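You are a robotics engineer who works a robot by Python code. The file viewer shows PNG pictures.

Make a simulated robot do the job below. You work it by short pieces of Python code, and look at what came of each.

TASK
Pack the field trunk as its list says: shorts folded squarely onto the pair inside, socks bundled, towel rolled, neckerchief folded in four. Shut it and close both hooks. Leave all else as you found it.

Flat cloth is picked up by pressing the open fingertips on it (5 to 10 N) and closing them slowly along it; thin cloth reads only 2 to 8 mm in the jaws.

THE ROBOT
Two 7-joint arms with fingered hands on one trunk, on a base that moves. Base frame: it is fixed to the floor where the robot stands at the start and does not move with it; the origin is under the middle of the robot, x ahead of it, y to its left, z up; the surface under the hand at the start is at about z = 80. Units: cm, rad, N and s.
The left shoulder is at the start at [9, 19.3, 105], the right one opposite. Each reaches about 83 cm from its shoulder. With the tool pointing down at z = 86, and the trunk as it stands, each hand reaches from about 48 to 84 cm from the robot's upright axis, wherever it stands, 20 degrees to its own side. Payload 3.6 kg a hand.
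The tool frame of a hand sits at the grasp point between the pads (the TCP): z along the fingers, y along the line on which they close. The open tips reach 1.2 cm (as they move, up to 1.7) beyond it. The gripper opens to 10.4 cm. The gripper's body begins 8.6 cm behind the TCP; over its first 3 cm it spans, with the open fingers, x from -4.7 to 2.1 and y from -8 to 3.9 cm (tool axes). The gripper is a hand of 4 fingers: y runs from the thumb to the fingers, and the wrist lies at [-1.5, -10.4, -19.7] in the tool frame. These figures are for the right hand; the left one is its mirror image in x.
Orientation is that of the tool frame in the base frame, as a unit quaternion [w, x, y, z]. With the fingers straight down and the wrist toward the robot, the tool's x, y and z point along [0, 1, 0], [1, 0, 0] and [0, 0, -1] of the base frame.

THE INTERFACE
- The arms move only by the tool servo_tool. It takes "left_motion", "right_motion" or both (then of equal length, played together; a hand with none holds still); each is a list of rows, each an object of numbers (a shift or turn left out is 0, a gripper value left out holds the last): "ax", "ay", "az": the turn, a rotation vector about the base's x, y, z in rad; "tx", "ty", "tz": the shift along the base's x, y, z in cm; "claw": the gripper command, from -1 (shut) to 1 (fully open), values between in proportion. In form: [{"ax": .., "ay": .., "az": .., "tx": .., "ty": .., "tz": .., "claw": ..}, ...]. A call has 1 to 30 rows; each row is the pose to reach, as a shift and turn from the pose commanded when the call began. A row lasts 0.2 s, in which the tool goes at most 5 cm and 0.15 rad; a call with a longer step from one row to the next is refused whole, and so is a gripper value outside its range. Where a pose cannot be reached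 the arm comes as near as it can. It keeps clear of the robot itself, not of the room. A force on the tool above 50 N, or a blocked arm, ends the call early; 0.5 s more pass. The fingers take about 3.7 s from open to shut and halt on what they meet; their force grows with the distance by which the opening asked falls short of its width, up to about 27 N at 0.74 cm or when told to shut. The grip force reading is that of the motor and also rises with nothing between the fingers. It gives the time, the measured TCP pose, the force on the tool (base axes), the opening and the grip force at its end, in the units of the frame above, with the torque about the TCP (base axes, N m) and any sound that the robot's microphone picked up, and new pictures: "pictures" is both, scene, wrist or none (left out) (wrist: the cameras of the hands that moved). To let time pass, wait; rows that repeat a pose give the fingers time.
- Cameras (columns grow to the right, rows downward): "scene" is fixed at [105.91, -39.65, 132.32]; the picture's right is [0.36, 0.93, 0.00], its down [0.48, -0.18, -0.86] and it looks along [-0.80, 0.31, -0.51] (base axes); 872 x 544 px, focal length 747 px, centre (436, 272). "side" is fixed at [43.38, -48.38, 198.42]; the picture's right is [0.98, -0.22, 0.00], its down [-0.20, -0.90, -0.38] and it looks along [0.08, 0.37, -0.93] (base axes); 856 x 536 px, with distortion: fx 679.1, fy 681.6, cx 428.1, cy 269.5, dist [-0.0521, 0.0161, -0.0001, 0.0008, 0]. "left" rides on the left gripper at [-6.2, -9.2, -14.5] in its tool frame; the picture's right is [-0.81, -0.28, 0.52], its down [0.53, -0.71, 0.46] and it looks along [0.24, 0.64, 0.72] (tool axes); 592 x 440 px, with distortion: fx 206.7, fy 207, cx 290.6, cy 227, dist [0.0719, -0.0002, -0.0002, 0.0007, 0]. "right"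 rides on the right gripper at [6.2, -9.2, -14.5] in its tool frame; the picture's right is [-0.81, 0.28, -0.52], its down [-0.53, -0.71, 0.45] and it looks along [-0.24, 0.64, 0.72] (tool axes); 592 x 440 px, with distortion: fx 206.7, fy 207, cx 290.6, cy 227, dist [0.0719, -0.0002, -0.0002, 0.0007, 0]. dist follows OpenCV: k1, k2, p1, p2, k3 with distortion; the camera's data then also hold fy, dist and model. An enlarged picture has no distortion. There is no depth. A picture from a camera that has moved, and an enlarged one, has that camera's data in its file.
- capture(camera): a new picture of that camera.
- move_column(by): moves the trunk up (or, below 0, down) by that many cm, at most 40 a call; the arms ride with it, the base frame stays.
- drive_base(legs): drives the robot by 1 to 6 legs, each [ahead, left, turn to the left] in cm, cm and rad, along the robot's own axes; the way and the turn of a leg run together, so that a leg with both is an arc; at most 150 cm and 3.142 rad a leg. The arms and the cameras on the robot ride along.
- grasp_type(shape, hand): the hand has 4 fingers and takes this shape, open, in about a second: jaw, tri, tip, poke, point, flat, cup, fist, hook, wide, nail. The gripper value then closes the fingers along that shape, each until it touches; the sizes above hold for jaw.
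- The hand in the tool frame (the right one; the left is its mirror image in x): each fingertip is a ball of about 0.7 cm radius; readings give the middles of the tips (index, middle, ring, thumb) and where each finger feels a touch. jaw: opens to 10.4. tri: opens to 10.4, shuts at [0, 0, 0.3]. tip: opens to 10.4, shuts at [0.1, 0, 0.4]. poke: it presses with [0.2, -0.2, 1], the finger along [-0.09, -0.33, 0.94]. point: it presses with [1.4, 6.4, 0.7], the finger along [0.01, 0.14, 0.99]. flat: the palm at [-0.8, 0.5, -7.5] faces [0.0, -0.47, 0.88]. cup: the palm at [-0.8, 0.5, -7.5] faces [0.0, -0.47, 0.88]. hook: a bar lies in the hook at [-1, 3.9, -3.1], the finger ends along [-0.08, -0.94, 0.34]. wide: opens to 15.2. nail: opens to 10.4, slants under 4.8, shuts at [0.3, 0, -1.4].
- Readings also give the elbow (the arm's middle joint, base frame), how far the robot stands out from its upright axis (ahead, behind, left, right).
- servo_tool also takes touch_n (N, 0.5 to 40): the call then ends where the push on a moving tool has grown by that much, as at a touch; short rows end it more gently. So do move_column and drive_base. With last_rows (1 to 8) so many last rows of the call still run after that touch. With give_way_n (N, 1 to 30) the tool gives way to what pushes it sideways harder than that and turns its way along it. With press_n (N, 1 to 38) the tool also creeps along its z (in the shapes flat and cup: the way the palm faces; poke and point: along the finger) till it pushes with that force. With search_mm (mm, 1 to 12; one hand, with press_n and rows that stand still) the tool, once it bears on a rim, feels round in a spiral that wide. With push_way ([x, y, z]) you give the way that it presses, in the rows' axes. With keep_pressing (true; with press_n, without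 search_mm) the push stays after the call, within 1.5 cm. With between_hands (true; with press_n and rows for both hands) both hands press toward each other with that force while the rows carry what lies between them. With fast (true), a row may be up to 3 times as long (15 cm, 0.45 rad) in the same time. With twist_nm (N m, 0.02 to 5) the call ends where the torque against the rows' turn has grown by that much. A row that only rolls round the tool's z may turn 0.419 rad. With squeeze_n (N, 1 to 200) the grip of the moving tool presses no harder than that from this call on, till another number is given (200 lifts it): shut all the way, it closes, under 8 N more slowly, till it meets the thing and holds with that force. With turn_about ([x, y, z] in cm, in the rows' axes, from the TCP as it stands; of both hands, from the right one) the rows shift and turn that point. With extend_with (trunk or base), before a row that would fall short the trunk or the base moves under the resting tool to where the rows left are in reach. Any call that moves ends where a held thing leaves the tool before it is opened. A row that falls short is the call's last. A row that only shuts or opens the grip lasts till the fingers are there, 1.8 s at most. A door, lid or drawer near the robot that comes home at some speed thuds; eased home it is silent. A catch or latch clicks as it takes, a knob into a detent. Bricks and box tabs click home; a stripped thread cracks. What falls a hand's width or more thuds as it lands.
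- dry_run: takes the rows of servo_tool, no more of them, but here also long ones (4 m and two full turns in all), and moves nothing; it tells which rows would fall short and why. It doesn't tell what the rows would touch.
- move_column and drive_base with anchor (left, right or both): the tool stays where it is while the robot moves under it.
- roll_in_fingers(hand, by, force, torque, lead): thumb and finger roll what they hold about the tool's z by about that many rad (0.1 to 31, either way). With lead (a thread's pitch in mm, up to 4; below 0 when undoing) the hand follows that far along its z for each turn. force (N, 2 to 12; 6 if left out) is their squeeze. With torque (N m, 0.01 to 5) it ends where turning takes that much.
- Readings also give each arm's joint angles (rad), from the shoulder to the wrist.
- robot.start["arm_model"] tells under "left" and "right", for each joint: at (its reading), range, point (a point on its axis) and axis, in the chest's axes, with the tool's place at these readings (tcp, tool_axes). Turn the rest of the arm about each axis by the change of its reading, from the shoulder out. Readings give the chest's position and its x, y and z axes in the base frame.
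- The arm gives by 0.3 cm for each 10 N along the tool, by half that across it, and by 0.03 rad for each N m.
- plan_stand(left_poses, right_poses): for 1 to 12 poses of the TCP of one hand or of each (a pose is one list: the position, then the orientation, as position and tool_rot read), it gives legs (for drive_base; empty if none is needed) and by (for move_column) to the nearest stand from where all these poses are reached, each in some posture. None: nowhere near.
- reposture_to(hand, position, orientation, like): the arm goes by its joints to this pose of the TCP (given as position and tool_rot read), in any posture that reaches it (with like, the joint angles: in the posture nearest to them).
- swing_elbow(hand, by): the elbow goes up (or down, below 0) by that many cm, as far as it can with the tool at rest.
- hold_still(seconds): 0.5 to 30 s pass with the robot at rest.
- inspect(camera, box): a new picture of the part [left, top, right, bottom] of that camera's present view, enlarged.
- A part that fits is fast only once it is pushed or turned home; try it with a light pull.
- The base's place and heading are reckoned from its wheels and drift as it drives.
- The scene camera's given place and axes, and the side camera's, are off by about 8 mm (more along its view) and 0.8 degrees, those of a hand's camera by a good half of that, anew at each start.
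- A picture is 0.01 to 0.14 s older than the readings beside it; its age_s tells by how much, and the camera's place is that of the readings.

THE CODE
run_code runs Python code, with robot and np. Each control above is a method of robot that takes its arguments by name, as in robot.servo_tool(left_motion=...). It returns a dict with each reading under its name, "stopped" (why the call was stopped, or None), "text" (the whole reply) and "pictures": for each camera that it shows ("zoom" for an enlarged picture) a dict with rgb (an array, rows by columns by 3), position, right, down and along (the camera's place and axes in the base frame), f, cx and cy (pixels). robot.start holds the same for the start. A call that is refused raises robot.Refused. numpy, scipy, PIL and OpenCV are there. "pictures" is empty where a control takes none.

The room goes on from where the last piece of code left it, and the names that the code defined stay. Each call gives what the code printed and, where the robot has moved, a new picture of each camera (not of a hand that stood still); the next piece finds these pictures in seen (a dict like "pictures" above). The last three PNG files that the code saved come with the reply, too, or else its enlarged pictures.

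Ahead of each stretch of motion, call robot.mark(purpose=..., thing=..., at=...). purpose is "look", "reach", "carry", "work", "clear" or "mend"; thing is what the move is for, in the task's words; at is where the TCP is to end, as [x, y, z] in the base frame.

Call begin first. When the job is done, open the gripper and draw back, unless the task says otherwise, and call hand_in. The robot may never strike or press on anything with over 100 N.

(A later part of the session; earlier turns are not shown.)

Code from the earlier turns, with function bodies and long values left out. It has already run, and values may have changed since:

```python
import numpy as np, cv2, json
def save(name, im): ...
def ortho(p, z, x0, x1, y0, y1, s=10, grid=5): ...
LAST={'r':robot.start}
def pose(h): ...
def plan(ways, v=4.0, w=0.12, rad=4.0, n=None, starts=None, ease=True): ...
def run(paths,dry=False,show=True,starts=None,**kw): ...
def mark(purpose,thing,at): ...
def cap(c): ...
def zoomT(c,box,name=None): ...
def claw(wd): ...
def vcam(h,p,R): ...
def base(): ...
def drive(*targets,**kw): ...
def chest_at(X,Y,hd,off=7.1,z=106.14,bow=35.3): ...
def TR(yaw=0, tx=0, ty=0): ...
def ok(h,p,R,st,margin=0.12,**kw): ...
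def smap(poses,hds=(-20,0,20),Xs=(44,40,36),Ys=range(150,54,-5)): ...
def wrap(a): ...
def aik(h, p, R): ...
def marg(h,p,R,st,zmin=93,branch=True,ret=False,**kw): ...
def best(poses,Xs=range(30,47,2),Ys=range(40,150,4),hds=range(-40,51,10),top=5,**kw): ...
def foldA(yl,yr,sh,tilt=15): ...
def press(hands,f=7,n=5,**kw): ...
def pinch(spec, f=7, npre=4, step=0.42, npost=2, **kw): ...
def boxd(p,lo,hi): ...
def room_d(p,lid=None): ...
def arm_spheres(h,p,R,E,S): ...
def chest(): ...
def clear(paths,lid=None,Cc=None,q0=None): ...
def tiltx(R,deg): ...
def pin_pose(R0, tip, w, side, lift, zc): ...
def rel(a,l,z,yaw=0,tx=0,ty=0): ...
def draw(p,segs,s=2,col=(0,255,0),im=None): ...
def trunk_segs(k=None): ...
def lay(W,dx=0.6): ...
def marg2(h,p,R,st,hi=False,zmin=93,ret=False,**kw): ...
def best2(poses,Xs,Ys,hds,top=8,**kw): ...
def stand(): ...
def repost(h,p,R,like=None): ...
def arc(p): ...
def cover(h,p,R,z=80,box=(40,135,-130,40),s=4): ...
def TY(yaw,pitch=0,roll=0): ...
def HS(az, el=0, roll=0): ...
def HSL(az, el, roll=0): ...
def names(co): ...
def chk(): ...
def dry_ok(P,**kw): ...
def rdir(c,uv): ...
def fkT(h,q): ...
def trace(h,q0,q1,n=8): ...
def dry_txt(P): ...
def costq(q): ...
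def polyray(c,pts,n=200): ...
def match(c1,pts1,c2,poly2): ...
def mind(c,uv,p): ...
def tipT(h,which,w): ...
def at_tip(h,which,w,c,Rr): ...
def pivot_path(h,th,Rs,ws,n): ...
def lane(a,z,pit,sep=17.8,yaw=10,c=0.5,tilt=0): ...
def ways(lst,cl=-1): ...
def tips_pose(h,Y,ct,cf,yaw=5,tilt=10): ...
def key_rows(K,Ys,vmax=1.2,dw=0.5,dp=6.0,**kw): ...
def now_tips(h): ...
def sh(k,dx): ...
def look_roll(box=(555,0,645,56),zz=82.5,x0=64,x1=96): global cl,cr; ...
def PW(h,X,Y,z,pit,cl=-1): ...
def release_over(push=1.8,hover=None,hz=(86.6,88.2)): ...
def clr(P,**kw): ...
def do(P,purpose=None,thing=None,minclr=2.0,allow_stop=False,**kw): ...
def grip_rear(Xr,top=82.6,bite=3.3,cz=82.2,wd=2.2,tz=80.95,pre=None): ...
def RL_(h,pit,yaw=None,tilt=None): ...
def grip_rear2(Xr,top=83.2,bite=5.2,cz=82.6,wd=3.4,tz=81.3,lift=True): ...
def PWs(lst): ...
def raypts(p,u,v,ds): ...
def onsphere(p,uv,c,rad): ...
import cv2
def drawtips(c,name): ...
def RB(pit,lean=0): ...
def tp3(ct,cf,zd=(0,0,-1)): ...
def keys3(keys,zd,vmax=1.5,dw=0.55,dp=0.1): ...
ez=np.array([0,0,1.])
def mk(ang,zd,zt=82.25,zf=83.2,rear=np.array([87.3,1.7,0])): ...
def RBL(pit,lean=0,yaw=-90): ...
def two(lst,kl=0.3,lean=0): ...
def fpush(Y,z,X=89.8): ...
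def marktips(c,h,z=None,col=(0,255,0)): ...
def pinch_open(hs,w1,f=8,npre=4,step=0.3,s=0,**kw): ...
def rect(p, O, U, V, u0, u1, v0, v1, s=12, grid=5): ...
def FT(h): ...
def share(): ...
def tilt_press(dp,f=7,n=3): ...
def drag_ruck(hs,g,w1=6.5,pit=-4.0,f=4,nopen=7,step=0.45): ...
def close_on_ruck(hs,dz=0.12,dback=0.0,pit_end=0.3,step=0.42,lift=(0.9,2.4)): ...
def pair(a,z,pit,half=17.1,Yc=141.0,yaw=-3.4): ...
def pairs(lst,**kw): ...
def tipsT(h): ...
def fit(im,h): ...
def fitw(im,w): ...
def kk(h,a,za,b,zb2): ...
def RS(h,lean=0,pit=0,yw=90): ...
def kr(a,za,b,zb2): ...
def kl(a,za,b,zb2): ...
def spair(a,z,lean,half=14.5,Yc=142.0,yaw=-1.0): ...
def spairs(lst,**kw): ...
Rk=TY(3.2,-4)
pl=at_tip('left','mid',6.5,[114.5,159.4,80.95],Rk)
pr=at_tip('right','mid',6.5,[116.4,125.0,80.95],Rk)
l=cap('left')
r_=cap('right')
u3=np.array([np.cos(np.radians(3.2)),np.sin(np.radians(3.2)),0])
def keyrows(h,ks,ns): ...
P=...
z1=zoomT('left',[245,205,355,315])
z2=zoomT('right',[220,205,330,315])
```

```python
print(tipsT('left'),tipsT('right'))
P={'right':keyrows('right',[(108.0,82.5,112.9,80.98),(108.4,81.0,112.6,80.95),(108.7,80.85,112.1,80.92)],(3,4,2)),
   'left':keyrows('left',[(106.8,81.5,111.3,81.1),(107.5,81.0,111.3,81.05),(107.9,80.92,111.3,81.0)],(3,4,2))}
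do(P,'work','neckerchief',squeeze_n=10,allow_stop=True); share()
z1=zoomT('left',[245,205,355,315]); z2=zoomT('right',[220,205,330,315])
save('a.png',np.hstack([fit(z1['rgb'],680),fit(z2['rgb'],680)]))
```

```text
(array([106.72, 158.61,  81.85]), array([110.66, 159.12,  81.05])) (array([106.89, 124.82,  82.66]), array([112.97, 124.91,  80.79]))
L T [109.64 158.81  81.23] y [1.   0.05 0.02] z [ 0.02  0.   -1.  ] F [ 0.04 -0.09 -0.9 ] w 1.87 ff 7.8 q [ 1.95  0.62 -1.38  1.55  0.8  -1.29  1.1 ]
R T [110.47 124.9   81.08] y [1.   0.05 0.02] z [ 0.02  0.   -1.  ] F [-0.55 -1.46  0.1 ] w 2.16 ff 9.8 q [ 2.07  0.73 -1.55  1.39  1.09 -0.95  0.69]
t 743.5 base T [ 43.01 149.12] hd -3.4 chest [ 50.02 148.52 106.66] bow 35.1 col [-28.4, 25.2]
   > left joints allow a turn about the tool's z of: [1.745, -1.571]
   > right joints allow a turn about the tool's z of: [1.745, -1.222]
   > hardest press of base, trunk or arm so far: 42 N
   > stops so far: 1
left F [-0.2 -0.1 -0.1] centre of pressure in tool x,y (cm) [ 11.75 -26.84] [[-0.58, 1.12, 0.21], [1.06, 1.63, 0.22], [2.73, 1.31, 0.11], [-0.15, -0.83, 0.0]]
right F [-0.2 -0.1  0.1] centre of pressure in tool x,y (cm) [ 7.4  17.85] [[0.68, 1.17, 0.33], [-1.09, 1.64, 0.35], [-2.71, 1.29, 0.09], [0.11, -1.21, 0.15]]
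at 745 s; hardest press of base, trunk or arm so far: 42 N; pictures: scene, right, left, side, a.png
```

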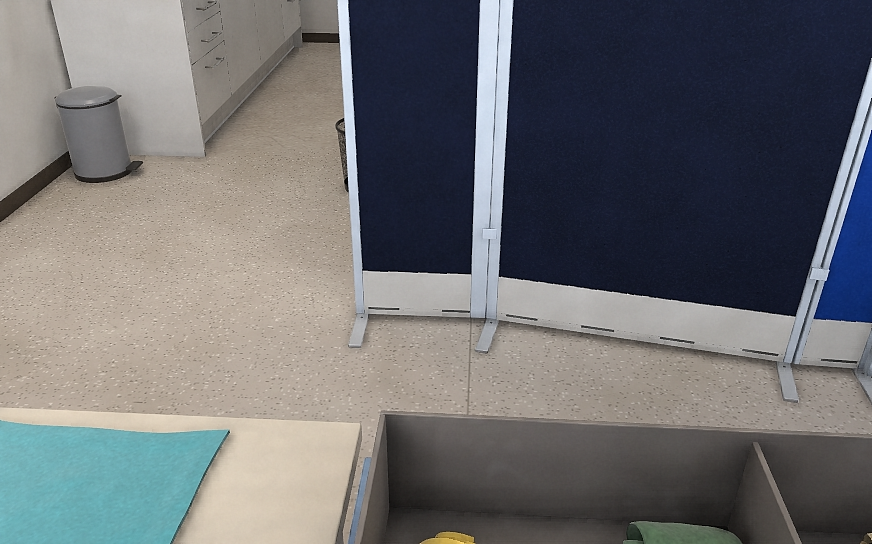

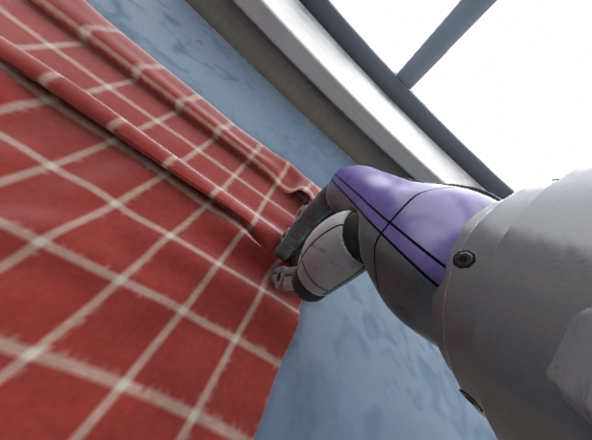

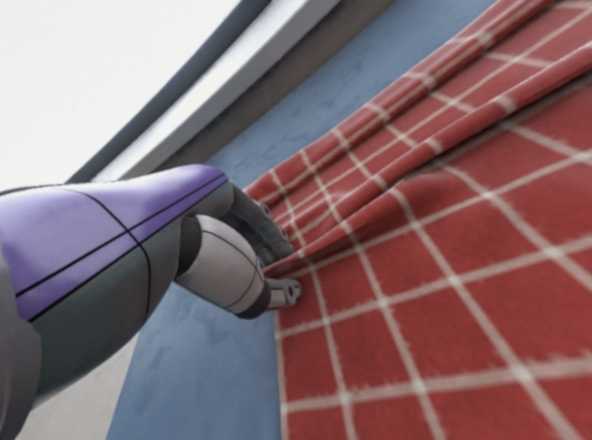

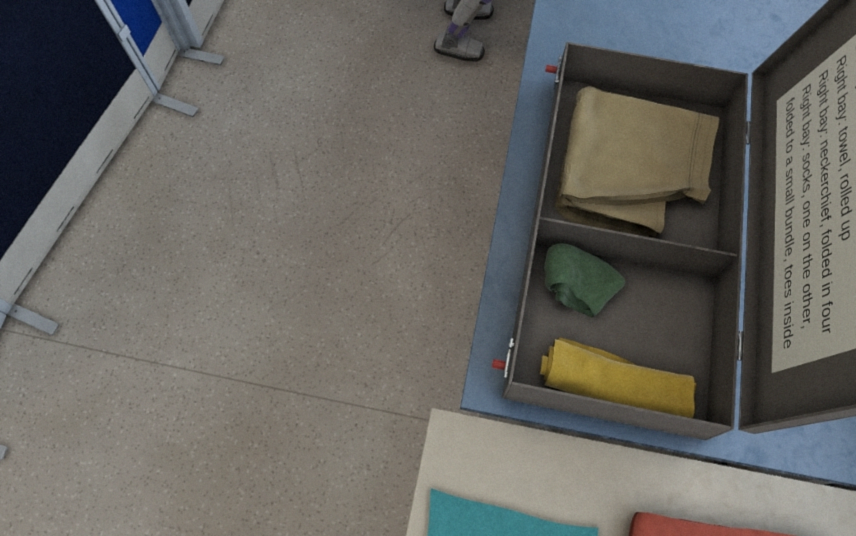

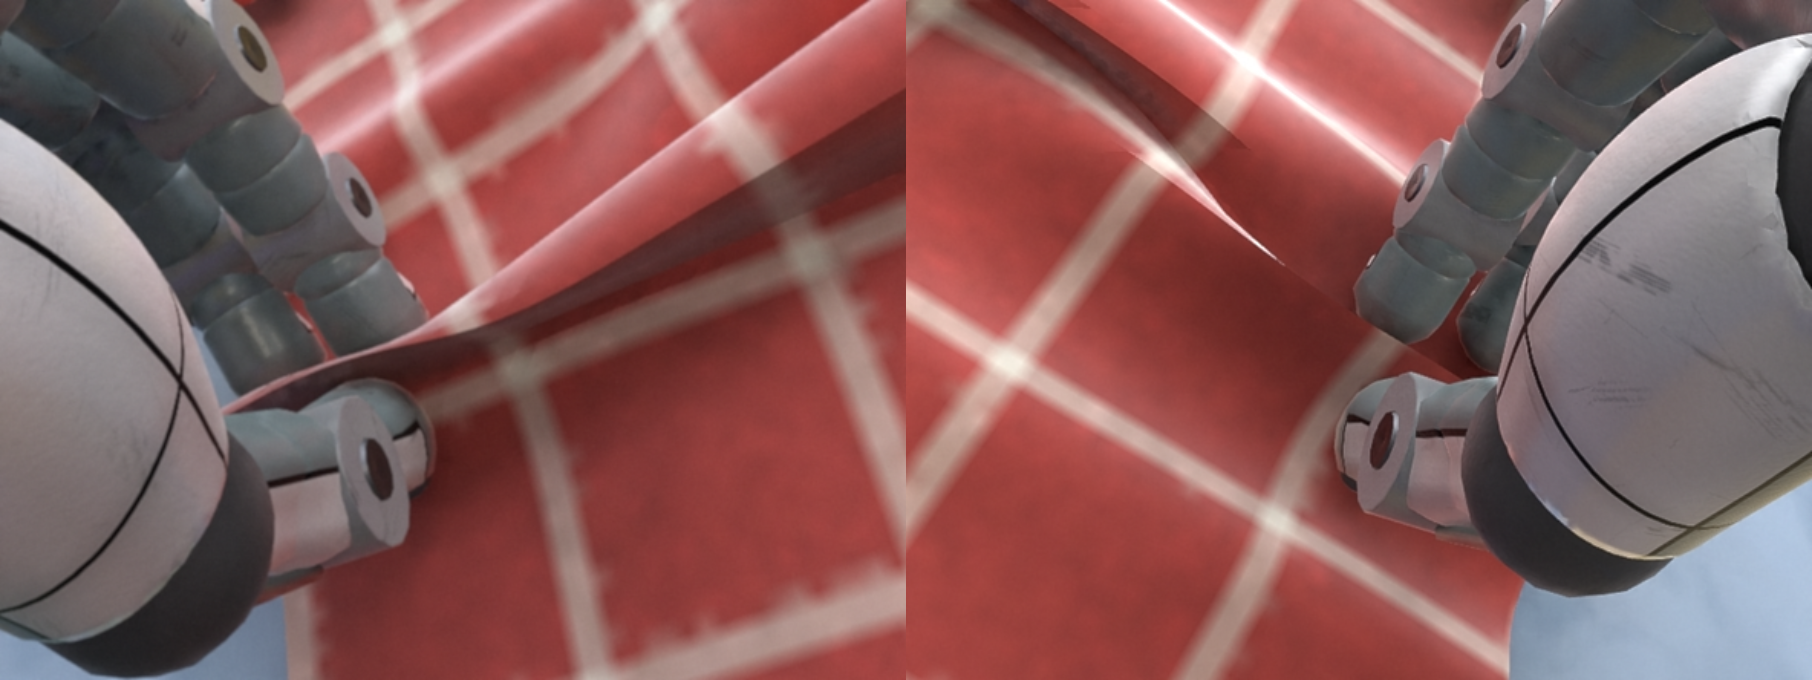

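```python
P={}
for h in ('left','right'):
    p,Rr=pose(h); Rk=TY(3.2,0.5); dz=-0.08 if h=='left' else 0.0
    P[h]=[(p+ez*dz,Rk,claw(1.2)),(p+ez*dz,Rk,-1),(p+ez*(dz+0.03),Rk,-1),(p+ez*(dz+0.08),Rk,-1),(p+ez*0.9,Rk,-1),(p+ez*2.3,Rk,-1),(p+ez*3.8,Rk,-1),(p+ez*4.8,Rk,-1)]
do(P,'work','neckerchief',squeeze_n=10,allow_stop=True); print(LAST['r']['left_fingertips'],LAST['r']['right_fingertips'])
z1=zoomT('left',[225,175,445,395]); z2=zoomT('right',[140,175,360,395])
save('a.png',np.hstack([fit(z1['rgb'],680),fit(z2['rgb'],680)]))
```

```text
L T [109.63 158.81  86.  ] y [1.   0.06 0.01] z [ 0.01  0.   -1.  ] F [ 0.35 -0.28 -0.9 ] w 0.79 ff 10.1 q [ 2.04  0.62 -1.36  1.56  0.89 -1.36  1.07]
R T [110.47 124.9   85.88] y [1.   0.06 0.01] z [ 0.01 -0.   -1.  ] F [-0.18 -1.29  0.  ] w 0.0 ff 10.0 q [ 2.17  0.73 -1.54  1.39  1.18 -1.04  0.64]
t 747.9 base T [ 43.01 149.12] hd -3.4 chest [ 50.04 148.52 106.63] bow 35.1 col [-28.4, 25.2]
   > left joints allow a turn about the tool's z of: [1.745, -1.571]
   > right joints allow a turn about the tool's z of: [1.745, -1.222]
   > hardest press of base, trunk or arm so far: 42 N
   > stops so far: 1
[[-0.58, 0.97, 0.31], [1.03, 0.92, 0.4], [2.68, 0.67, 0.01], [-0.2, -0.39, 0.11]] [[0.69, 0.36, 0.41], [-1.15, 0.33, 0.36], [-2.67, -0.13, 0.04], [-0.01, -0.69, 0.32]]
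at 748 s; hardest press of base, trunk or arm so far: 42 N; pictures: scene, right, left, side, a.png
```

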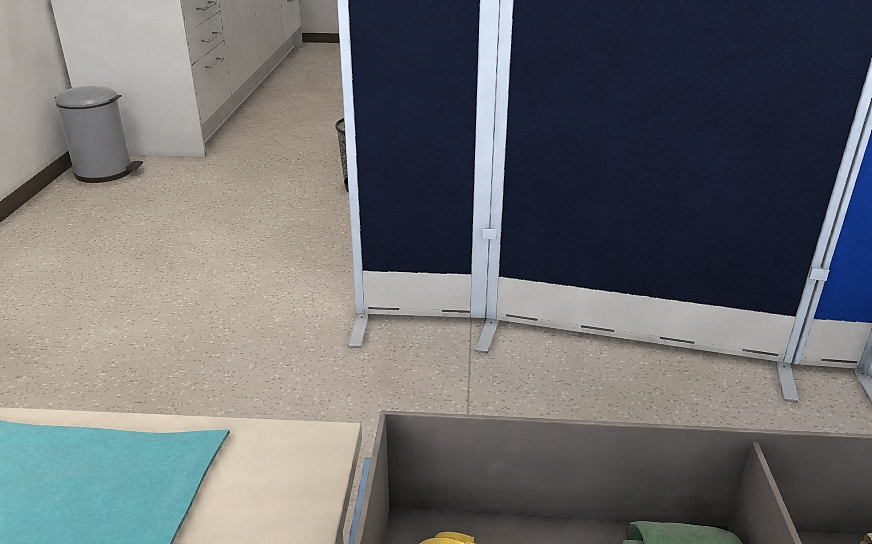

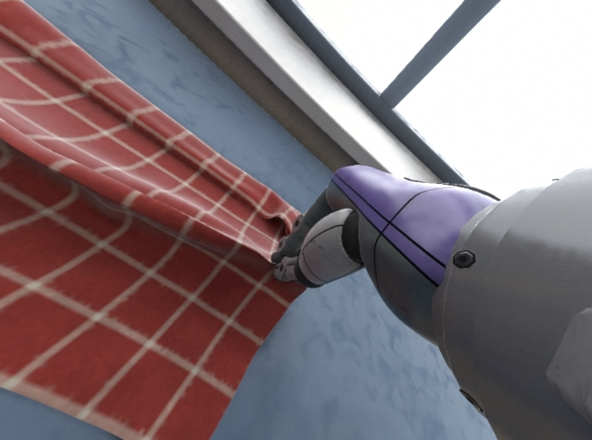

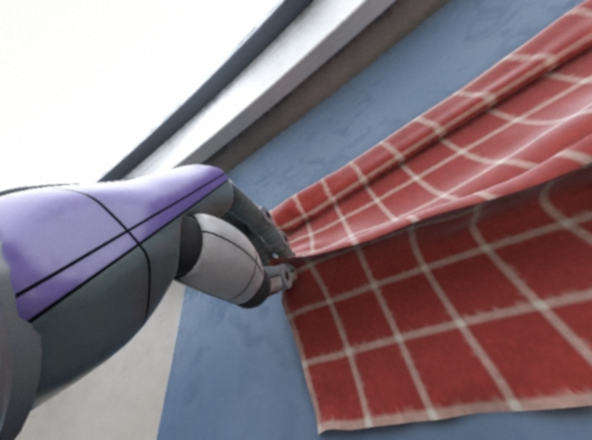

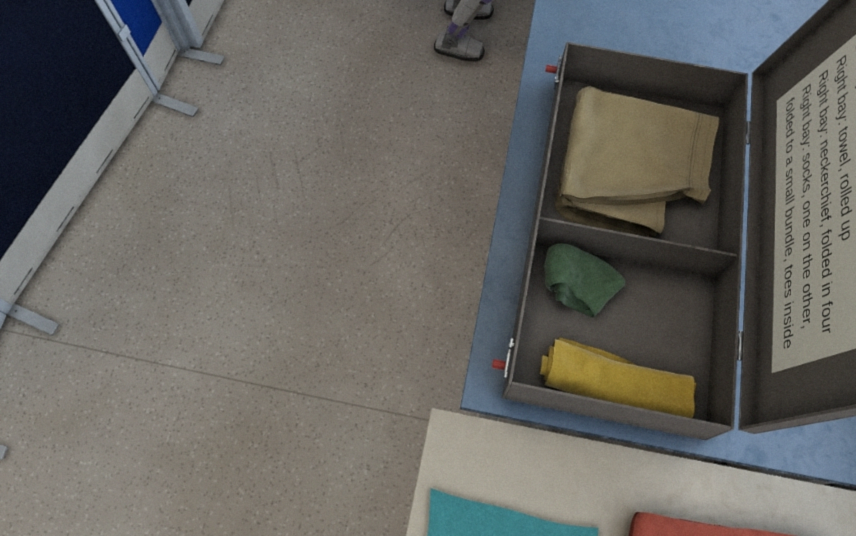

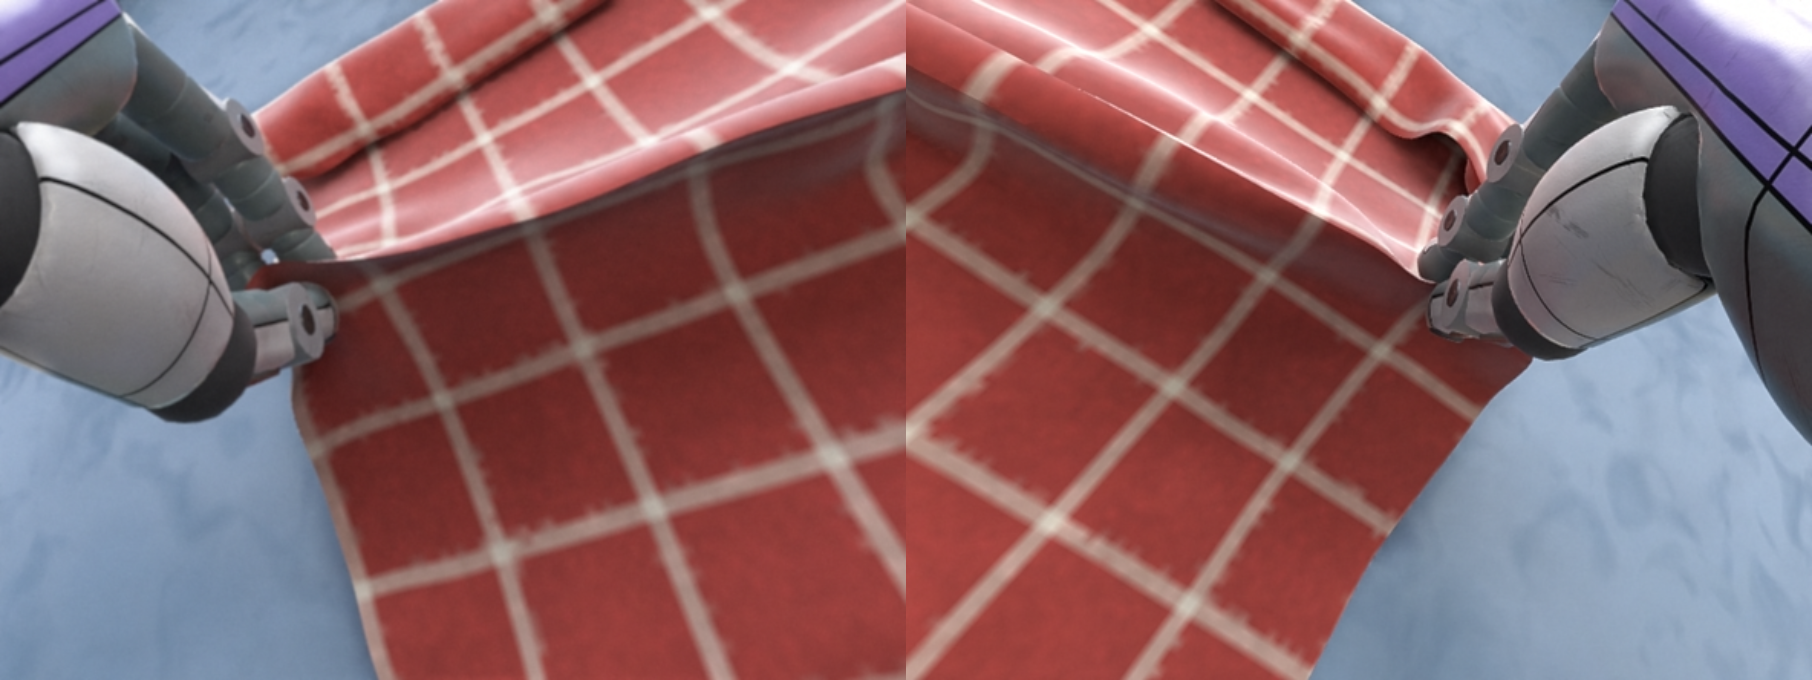

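```python
l=cap('left'); r_=cap('right')
save('b.png',np.hstack([ortho(l,80.3,92,126,138,168,s=22,grid=2),ortho(r_,80.3,92,126,117,147,s=22,grid=2)]))
```

```text
at 748 s; hardest press of base, trunk or arm so far: 42 N; pictures: b.png
```

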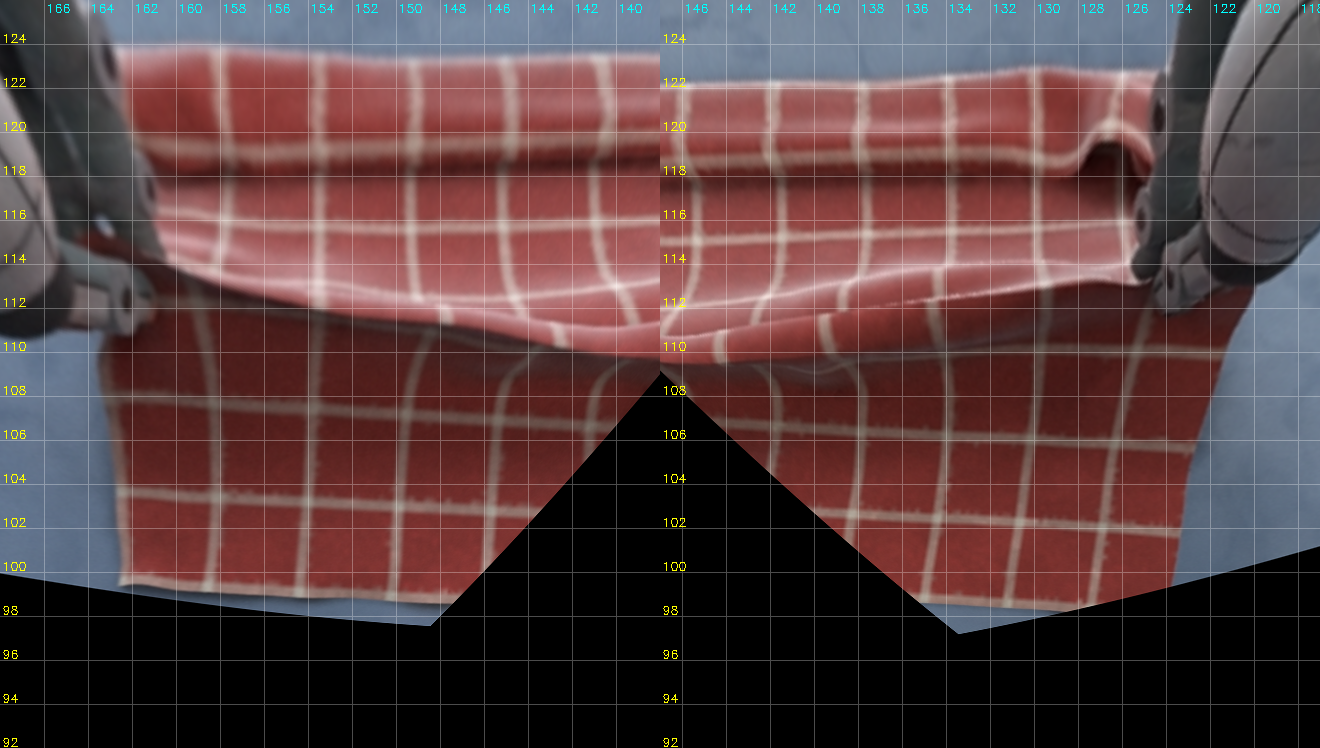

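```python
z1=zoomT('left',[295,375,385,440]); z2=zoomT('right',[0,360,110,440]); z3=zoomT('right',[235,185,315,245]); z4=zoomT('left',[265,165,365,240])
save('a.png',np.vstack([np.hstack([cv2.resize(z['rgb'],(800,590)) for z in (z1,z2)]),np.hstack([cv2.resize(z['rgb'],(800,590)) for z in (z4,z3)])]))
```

```text
at 748 s; hardest press of base, trunk or arm so far: 42 N; pictures: a.png
```

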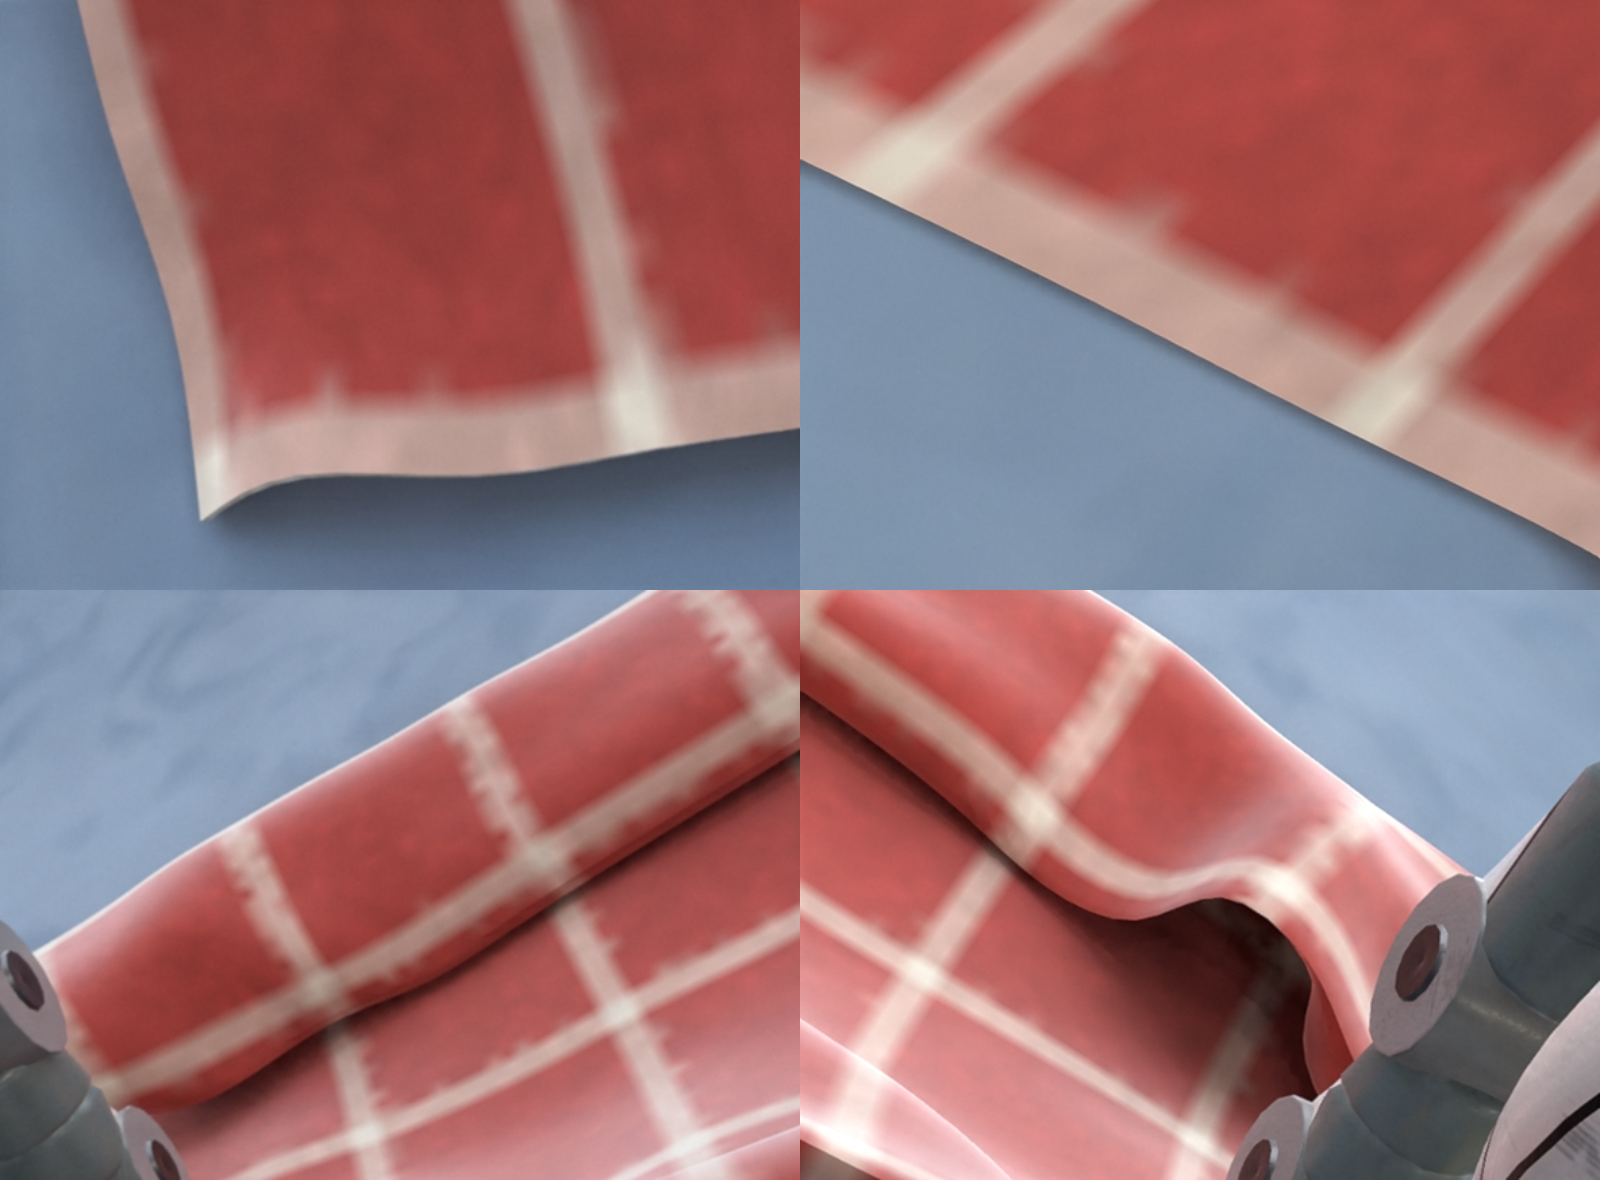

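```python
W={}
for h in ('left','right'):
    p,Rr=pose(h); g=np.array([p[0],p[1],0.])
    W[h]=[(g-u3*1.6+ez*83.6,TY(3.2,3),-1),(g-u3*4.6+ez*81.75,TY(3.2,6),-1),(g-u3*8.0+ez*81.55,TY(3.2,6),-1)]
P=plan(W,v=1.1,rad=1.5)
for h in P:
    pe,Re,_=P[h][-1]
    for k,w in enumerate((1.8,2.6,3.4,4.2,5.0,5.8)):
        P[h].append((pe+ez*(0.25,0.7,1.4,2.2,2.8,3.1)[k]+u3*0.15*(k+1),TY(3.2,6-(k+1)),claw(w)))
print(len(P['left']))
do(P,'mend','neckerchief',allow_stop=True)
l=cap('left'); r_=cap('right')
for c,h in ((l,'left'),(r_,'right')): c['rgb']=marktips(c,h,80.3)
save('b.png',np.hstack([ortho(l,80.3,86,122,138,168,s=22,grid=2),ortho(r_,80.3,86,122,117,147,s=22,grid=2)]))
```

```text
17
L T [102.61 158.4   84.64] y [1.   0.05 0.  ] z [ 0. -0. -1.] F [-0.1  -0.26 -0.9 ] w 5.38 ff 0.0 q [ 1.98  0.73 -1.35  1.88  0.84 -1.47  1.23]
R T [103.4  124.52  84.67] y [ 1.    0.06 -0.  ] z [-0.  0. -1.] F [-0.28 -1.56  0.2 ] w 4.85 ff 0.0 q [ 2.14  0.93 -1.55  1.74  1.09 -1.09  0.81]
t 752.0 base T [ 43.01 149.13] hd -3.4 chest [ 50.02 148.52 106.63] bow 35.1 col [-28.4, 25.2]
   > left joints allow a turn about the tool's z of: [2.618, -2.443]
   > right joints allow a turn about the tool's z of: [2.443, -1.92]
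   > hardest press of base, trunk or arm so far: 42 N
   > stops so far: 1
at 752 s; hardest press of base, trunk or arm so far: 42 N; pictures: scene, right, left, side, b.png
```

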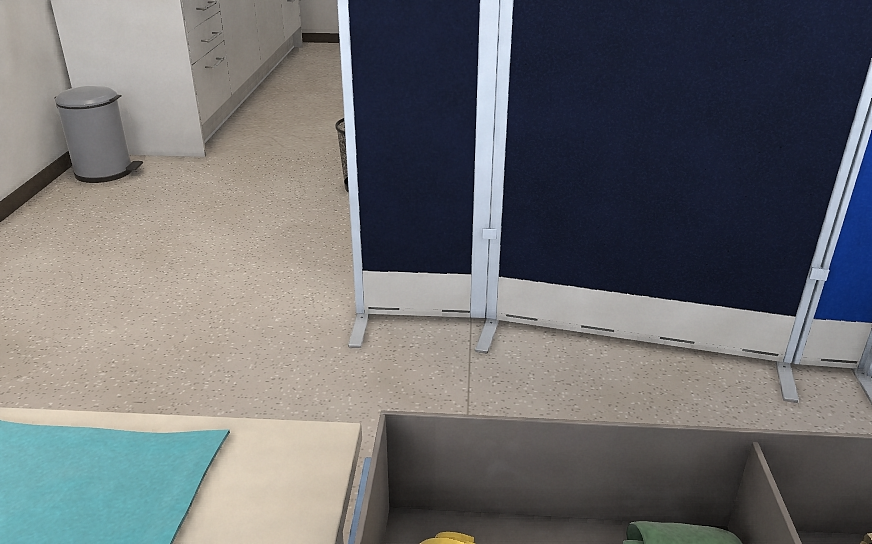

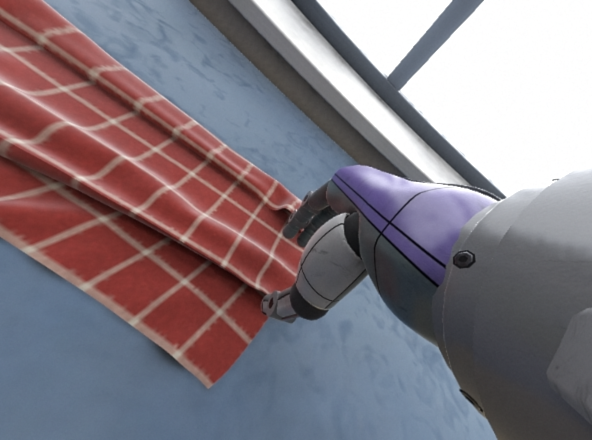

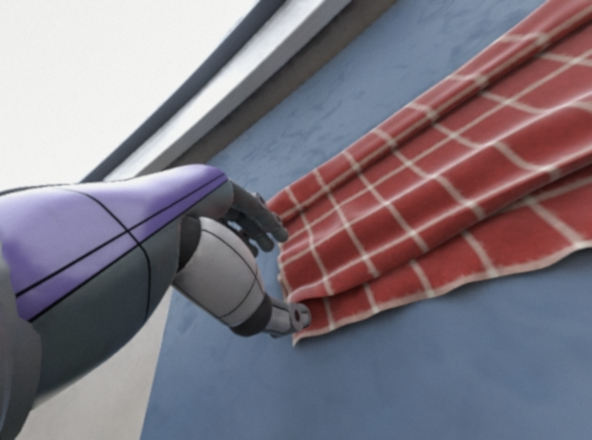

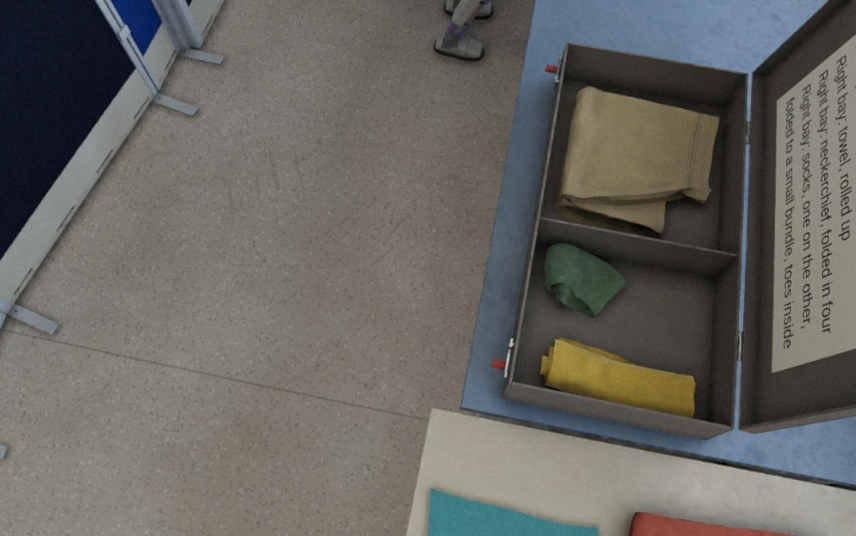

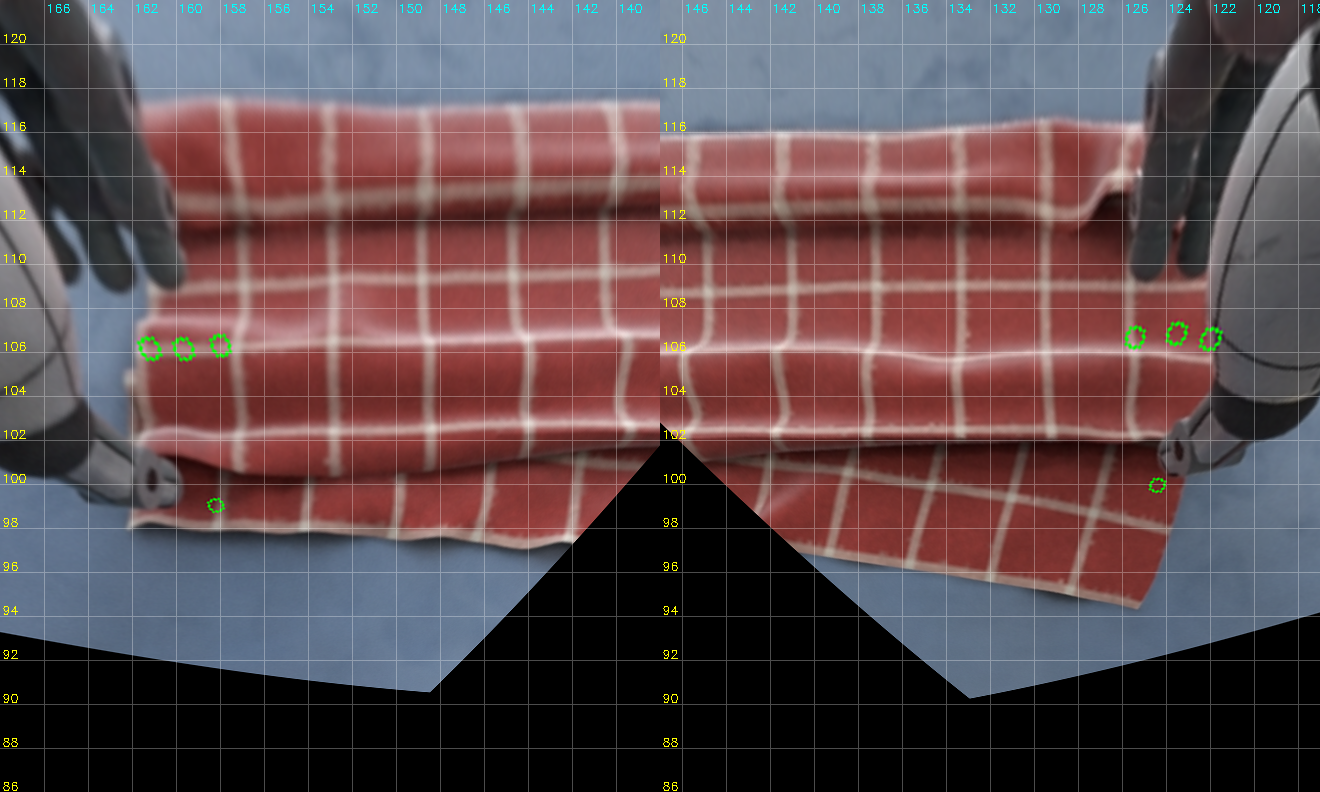

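```python
def P3d(x,y,z): return np.array([x,y,z],float)
KS={'left':(P3d(98.9,159.0,0),P3d(107.6,159.0,0)),'right':(P3d(99.8,125.5,0),P3d(108.4,125.1,0))}
W={}
for h,(a,b) in KS.items():
    p,Rr,c,w=tp3(a+ez*80.95,b+ez*80.98); W[h]=[(p+ez*2.0,Rr,c),(p,Rr,c)]
P=plan(W,v=1.0,rad=1.0); do(P,'mend','neckerchief'); F0={h:FT(h) for h in ('left','right')}
P={}
for h,(a,b) in KS.items():
    u=(b-a)/np.linalg.norm(b-a); D0=np.linalg.norm(b-a)
    P[h]=[tp3(a+ez*80.95,a+u*D+ez*80.98)[:3] for D in [D0]*4+list(np.linspace(D0,11.85,8)[1:])+[11.85]]
do(P,press_n=6,allow_stop=True); share()
l=cap('left'); r_=cap('right')
for c,h in ((l,'left'),(r_,'right')): c['rgb']=marktips(c,h)
save('b.png',np.hstack([ortho(l,80.3,90,124,138,168,s=22,grid=2),ortho(r_,80.3,90,124,117,147,s=22,grid=2)]))
```

```text
L T [103.27 159.05  81.3 ] y [1. 0. 0.] z [ 0.  0. -1.] F [-0.05 -0.13  0.3 ] w 7.25 ff 0.1 q [ 1.93  0.75 -1.4   1.85  0.81 -1.36  1.18]
R T [104.07 125.33  81.22] y [ 1.   -0.05  0.  ] z [ 0.01  0.   -1.  ] F [-0.37 -1.37  0.3 ] w 7.01 ff 0.0 q [ 2.09  0.87 -1.6   1.72  0.96 -1.08  1.  ]
t 753.6 base T [ 43.01 149.12] hd -3.4 chest [ 50.   148.52 106.73] bow 35.0 col [-28.4, 25.2]
   > left joints allow a turn about the tool's z of: [2.443, -2.443]
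   > right joints allow a turn about the tool's z of: [2.269, -1.92]
   > hardest press of base, trunk or arm so far: 42 N
   > stops so far: 1
L T [104.86 158.95  81.07] y [1.   0.   0.01] z [ 0.01  0.   -1.  ] F [ 0.35 -0.28  5.2 ] w 10.3 ff 0.0 q [ 1.93  0.72 -1.39  1.78  0.79 -1.33  1.16]
R T [105.87 125.28  80.96] y [ 1.   -0.04  0.02] z [ 0.02 -0.01 -1.  ] F [-0.7  -0.64  6.1 ] w 9.67 ff 0.0 q [ 2.08  0.83 -1.59  1.64  0.96 -1.05  0.96]
t 756.5 base T [ 43.01 149.12] hd -3.4 chest [ 49.92 148.53 106.74] bow 35.0 col [-28.4, 25.2]
   > left joints allow a turn about the tool's z of: [2.269, -2.269]
   > right joints allow a turn about the tool's z of: [2.094, -1.745]
   > hardest press of base, trunk or arm so far: 42 N
   > stops so far: 1
left F [ 0.4 -0.1  4.9] centre of pressure in tool x,y (cm) [0.68 3.5 ] [[-0.65, 5.68, 0.34], [1.16, 6.32, 0.37], [2.79, 5.93, -0.02], [0.09, -5.98, 0.02]]
right F [-0.3  0.7  5.8] centre of pressure in tool x,y (cm) [-1.38  2.23] [[0.73, 5.75, 0.33], [-1.12, 6.32, 0.35], [-2.83, 5.96, 0.06], [0.02, -6.15, 0.09]]
at 758 s; hardest press of base, trunk or arm so far: 42 N; pictures: scene, right, left, side, b.png
```

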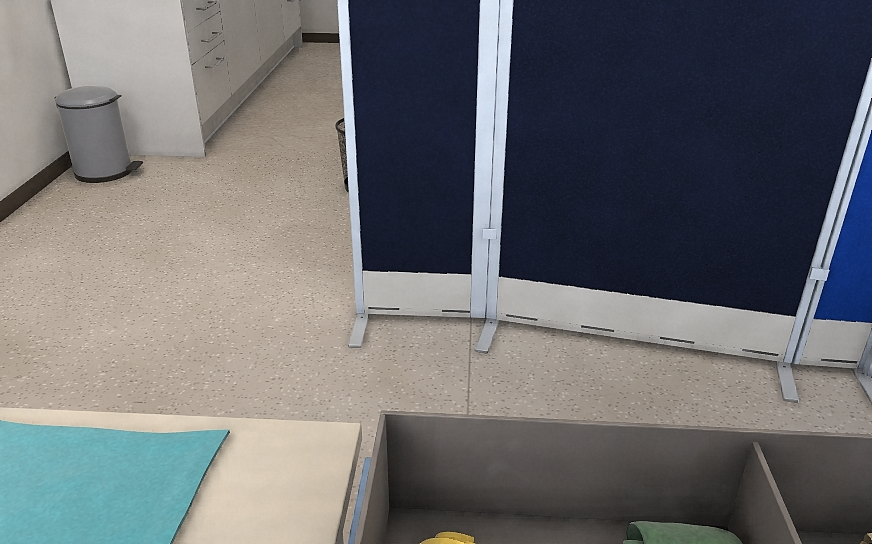

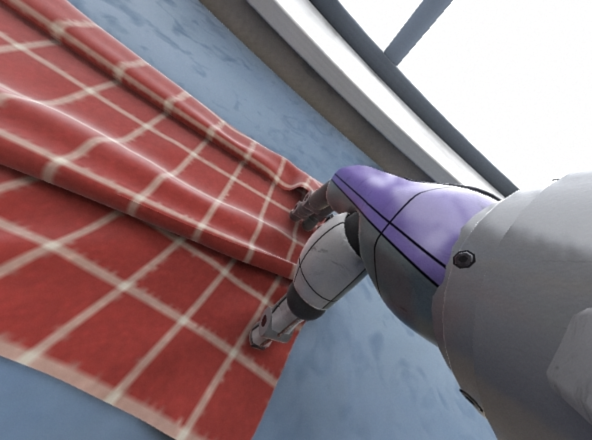

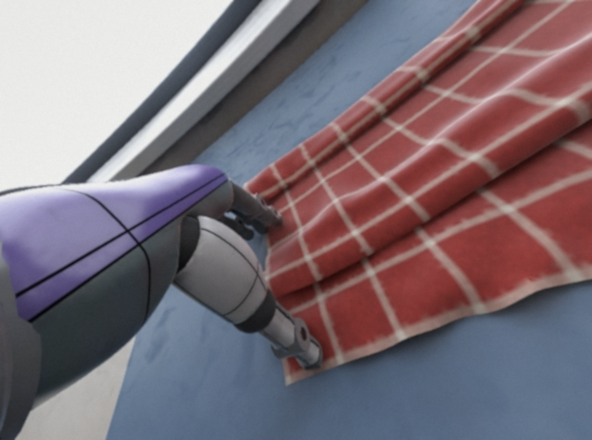

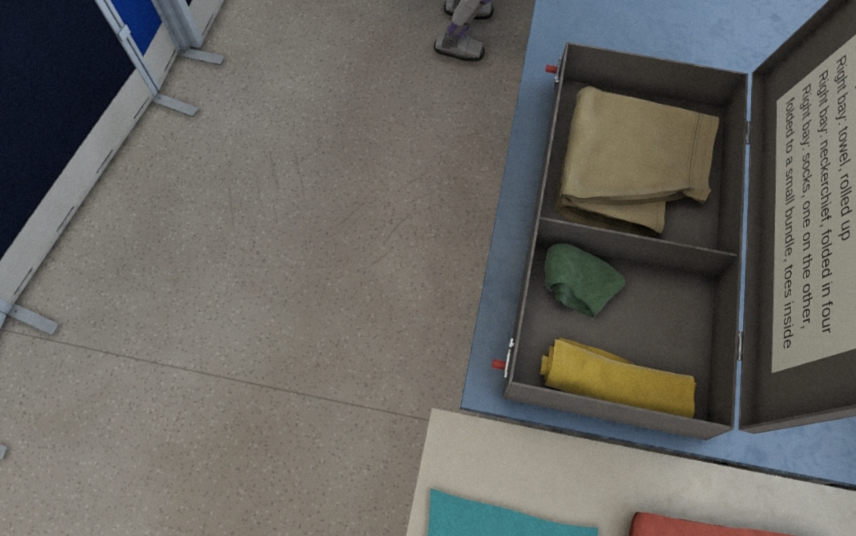

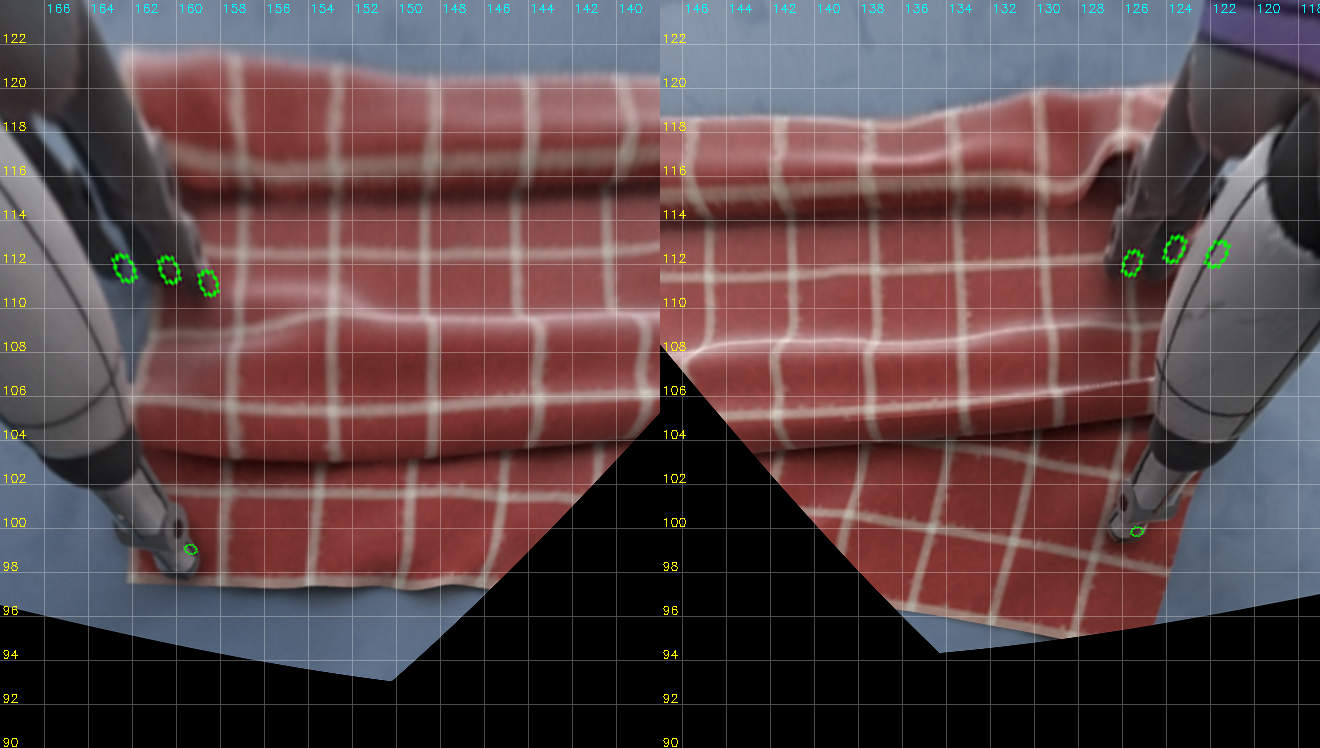

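```python
KS={'left':(P3d(105.5,158.9,81.2),P3d(111.1,158.9,80.87)),'right':(P3d(106.1,125.3,81.1),P3d(111.9,125.3,80.75))}
P={}
for h,(a,b) in KS.items():
    ct,cf=tipsT(h); ct[1]=cf[1]=a[1]
    K=[(ct,cf),(ct+[0.2,0,1.6],cf+[0,0,1.0]),(ct+[2.6,0,2.3],cf+[0,0,1.5]),(a+[-0.3,0,1.8],b+[0,0,1.5]),(a,b+[0,0,0.1]),(a,b)]
    P[h]=[]
    for k,n in enumerate((2,4,6,3,1)):
        for s_ in np.linspace(0,1,n+1)[1:]:
            P[h].append(tp3((1-s_)*K[k][0]+s_*K[k+1][0],(1-s_)*K[k][1]+s_*K[k+1][1])[:3])
do(P,'reach','neckerchief',allow_stop=True); share()
z1=zoomT('left',[225,185,365,325]); z2=zoomT('right',[210,185,350,325])
save('a.png',np.hstack([fit(z1['rgb'],680),fit(z2['rgb'],680)]))
```

```text
L T [108.37 158.89  81.39] y [ 1.    0.   -0.06] z [-0.06 -0.01 -1.  ] F [-0.55 -0.25  6.1 ] w 3.94 ff 0.1 q [ 1.95  0.63 -1.35  1.54  0.91 -1.3   0.99]
R T [109.07 125.29  81.25] y [ 1.   -0.01 -0.06] z [-0.06  0.01 -1.  ] F [ 0.8  -1.28  6.5 ] w 3.65 ff 2.2 q [ 2.09  0.71 -1.55  1.39  1.14 -1.05  0.73]
t 763.8 base T [ 43.01 149.12] hd -3.4 chest [ 49.91 148.52 106.74] bow 35.0 col [-28.4, 25.2]
   > right_touch: [[0.89, 2.51, 1.21], -, -, -]
   > left joints allow a turn about the tool's z of: [1.571, -1.571]
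   > right joints allow a turn about the tool's z of: [1.571, -1.222]
   > hardest press of base, trunk or arm so far: 42 N
   > stops so far: 1
left F [-0.5 -0.1  5.8] centre of pressure in tool x,y (cm) [-0.72  3.  ] [[-0.59, 2.61, 0.51], [1.09, 2.71, 0.37], [2.67, 2.81, 0.02], [0.02, -2.8, 0.28]]
right F [1.2 0.1 6.2] centre of pressure in tool x,y (cm) [-0.28  3.5 ] [[0.61, 2.37, 0.36], [-1.01, 2.5, 0.3], [-2.66, 2.31, 0.01], [0.04, -1.99, 0.23]]
at 764 s; hardest press of base, trunk or arm so far: 42 N; pictures: scene, right, left, side, a.png
```

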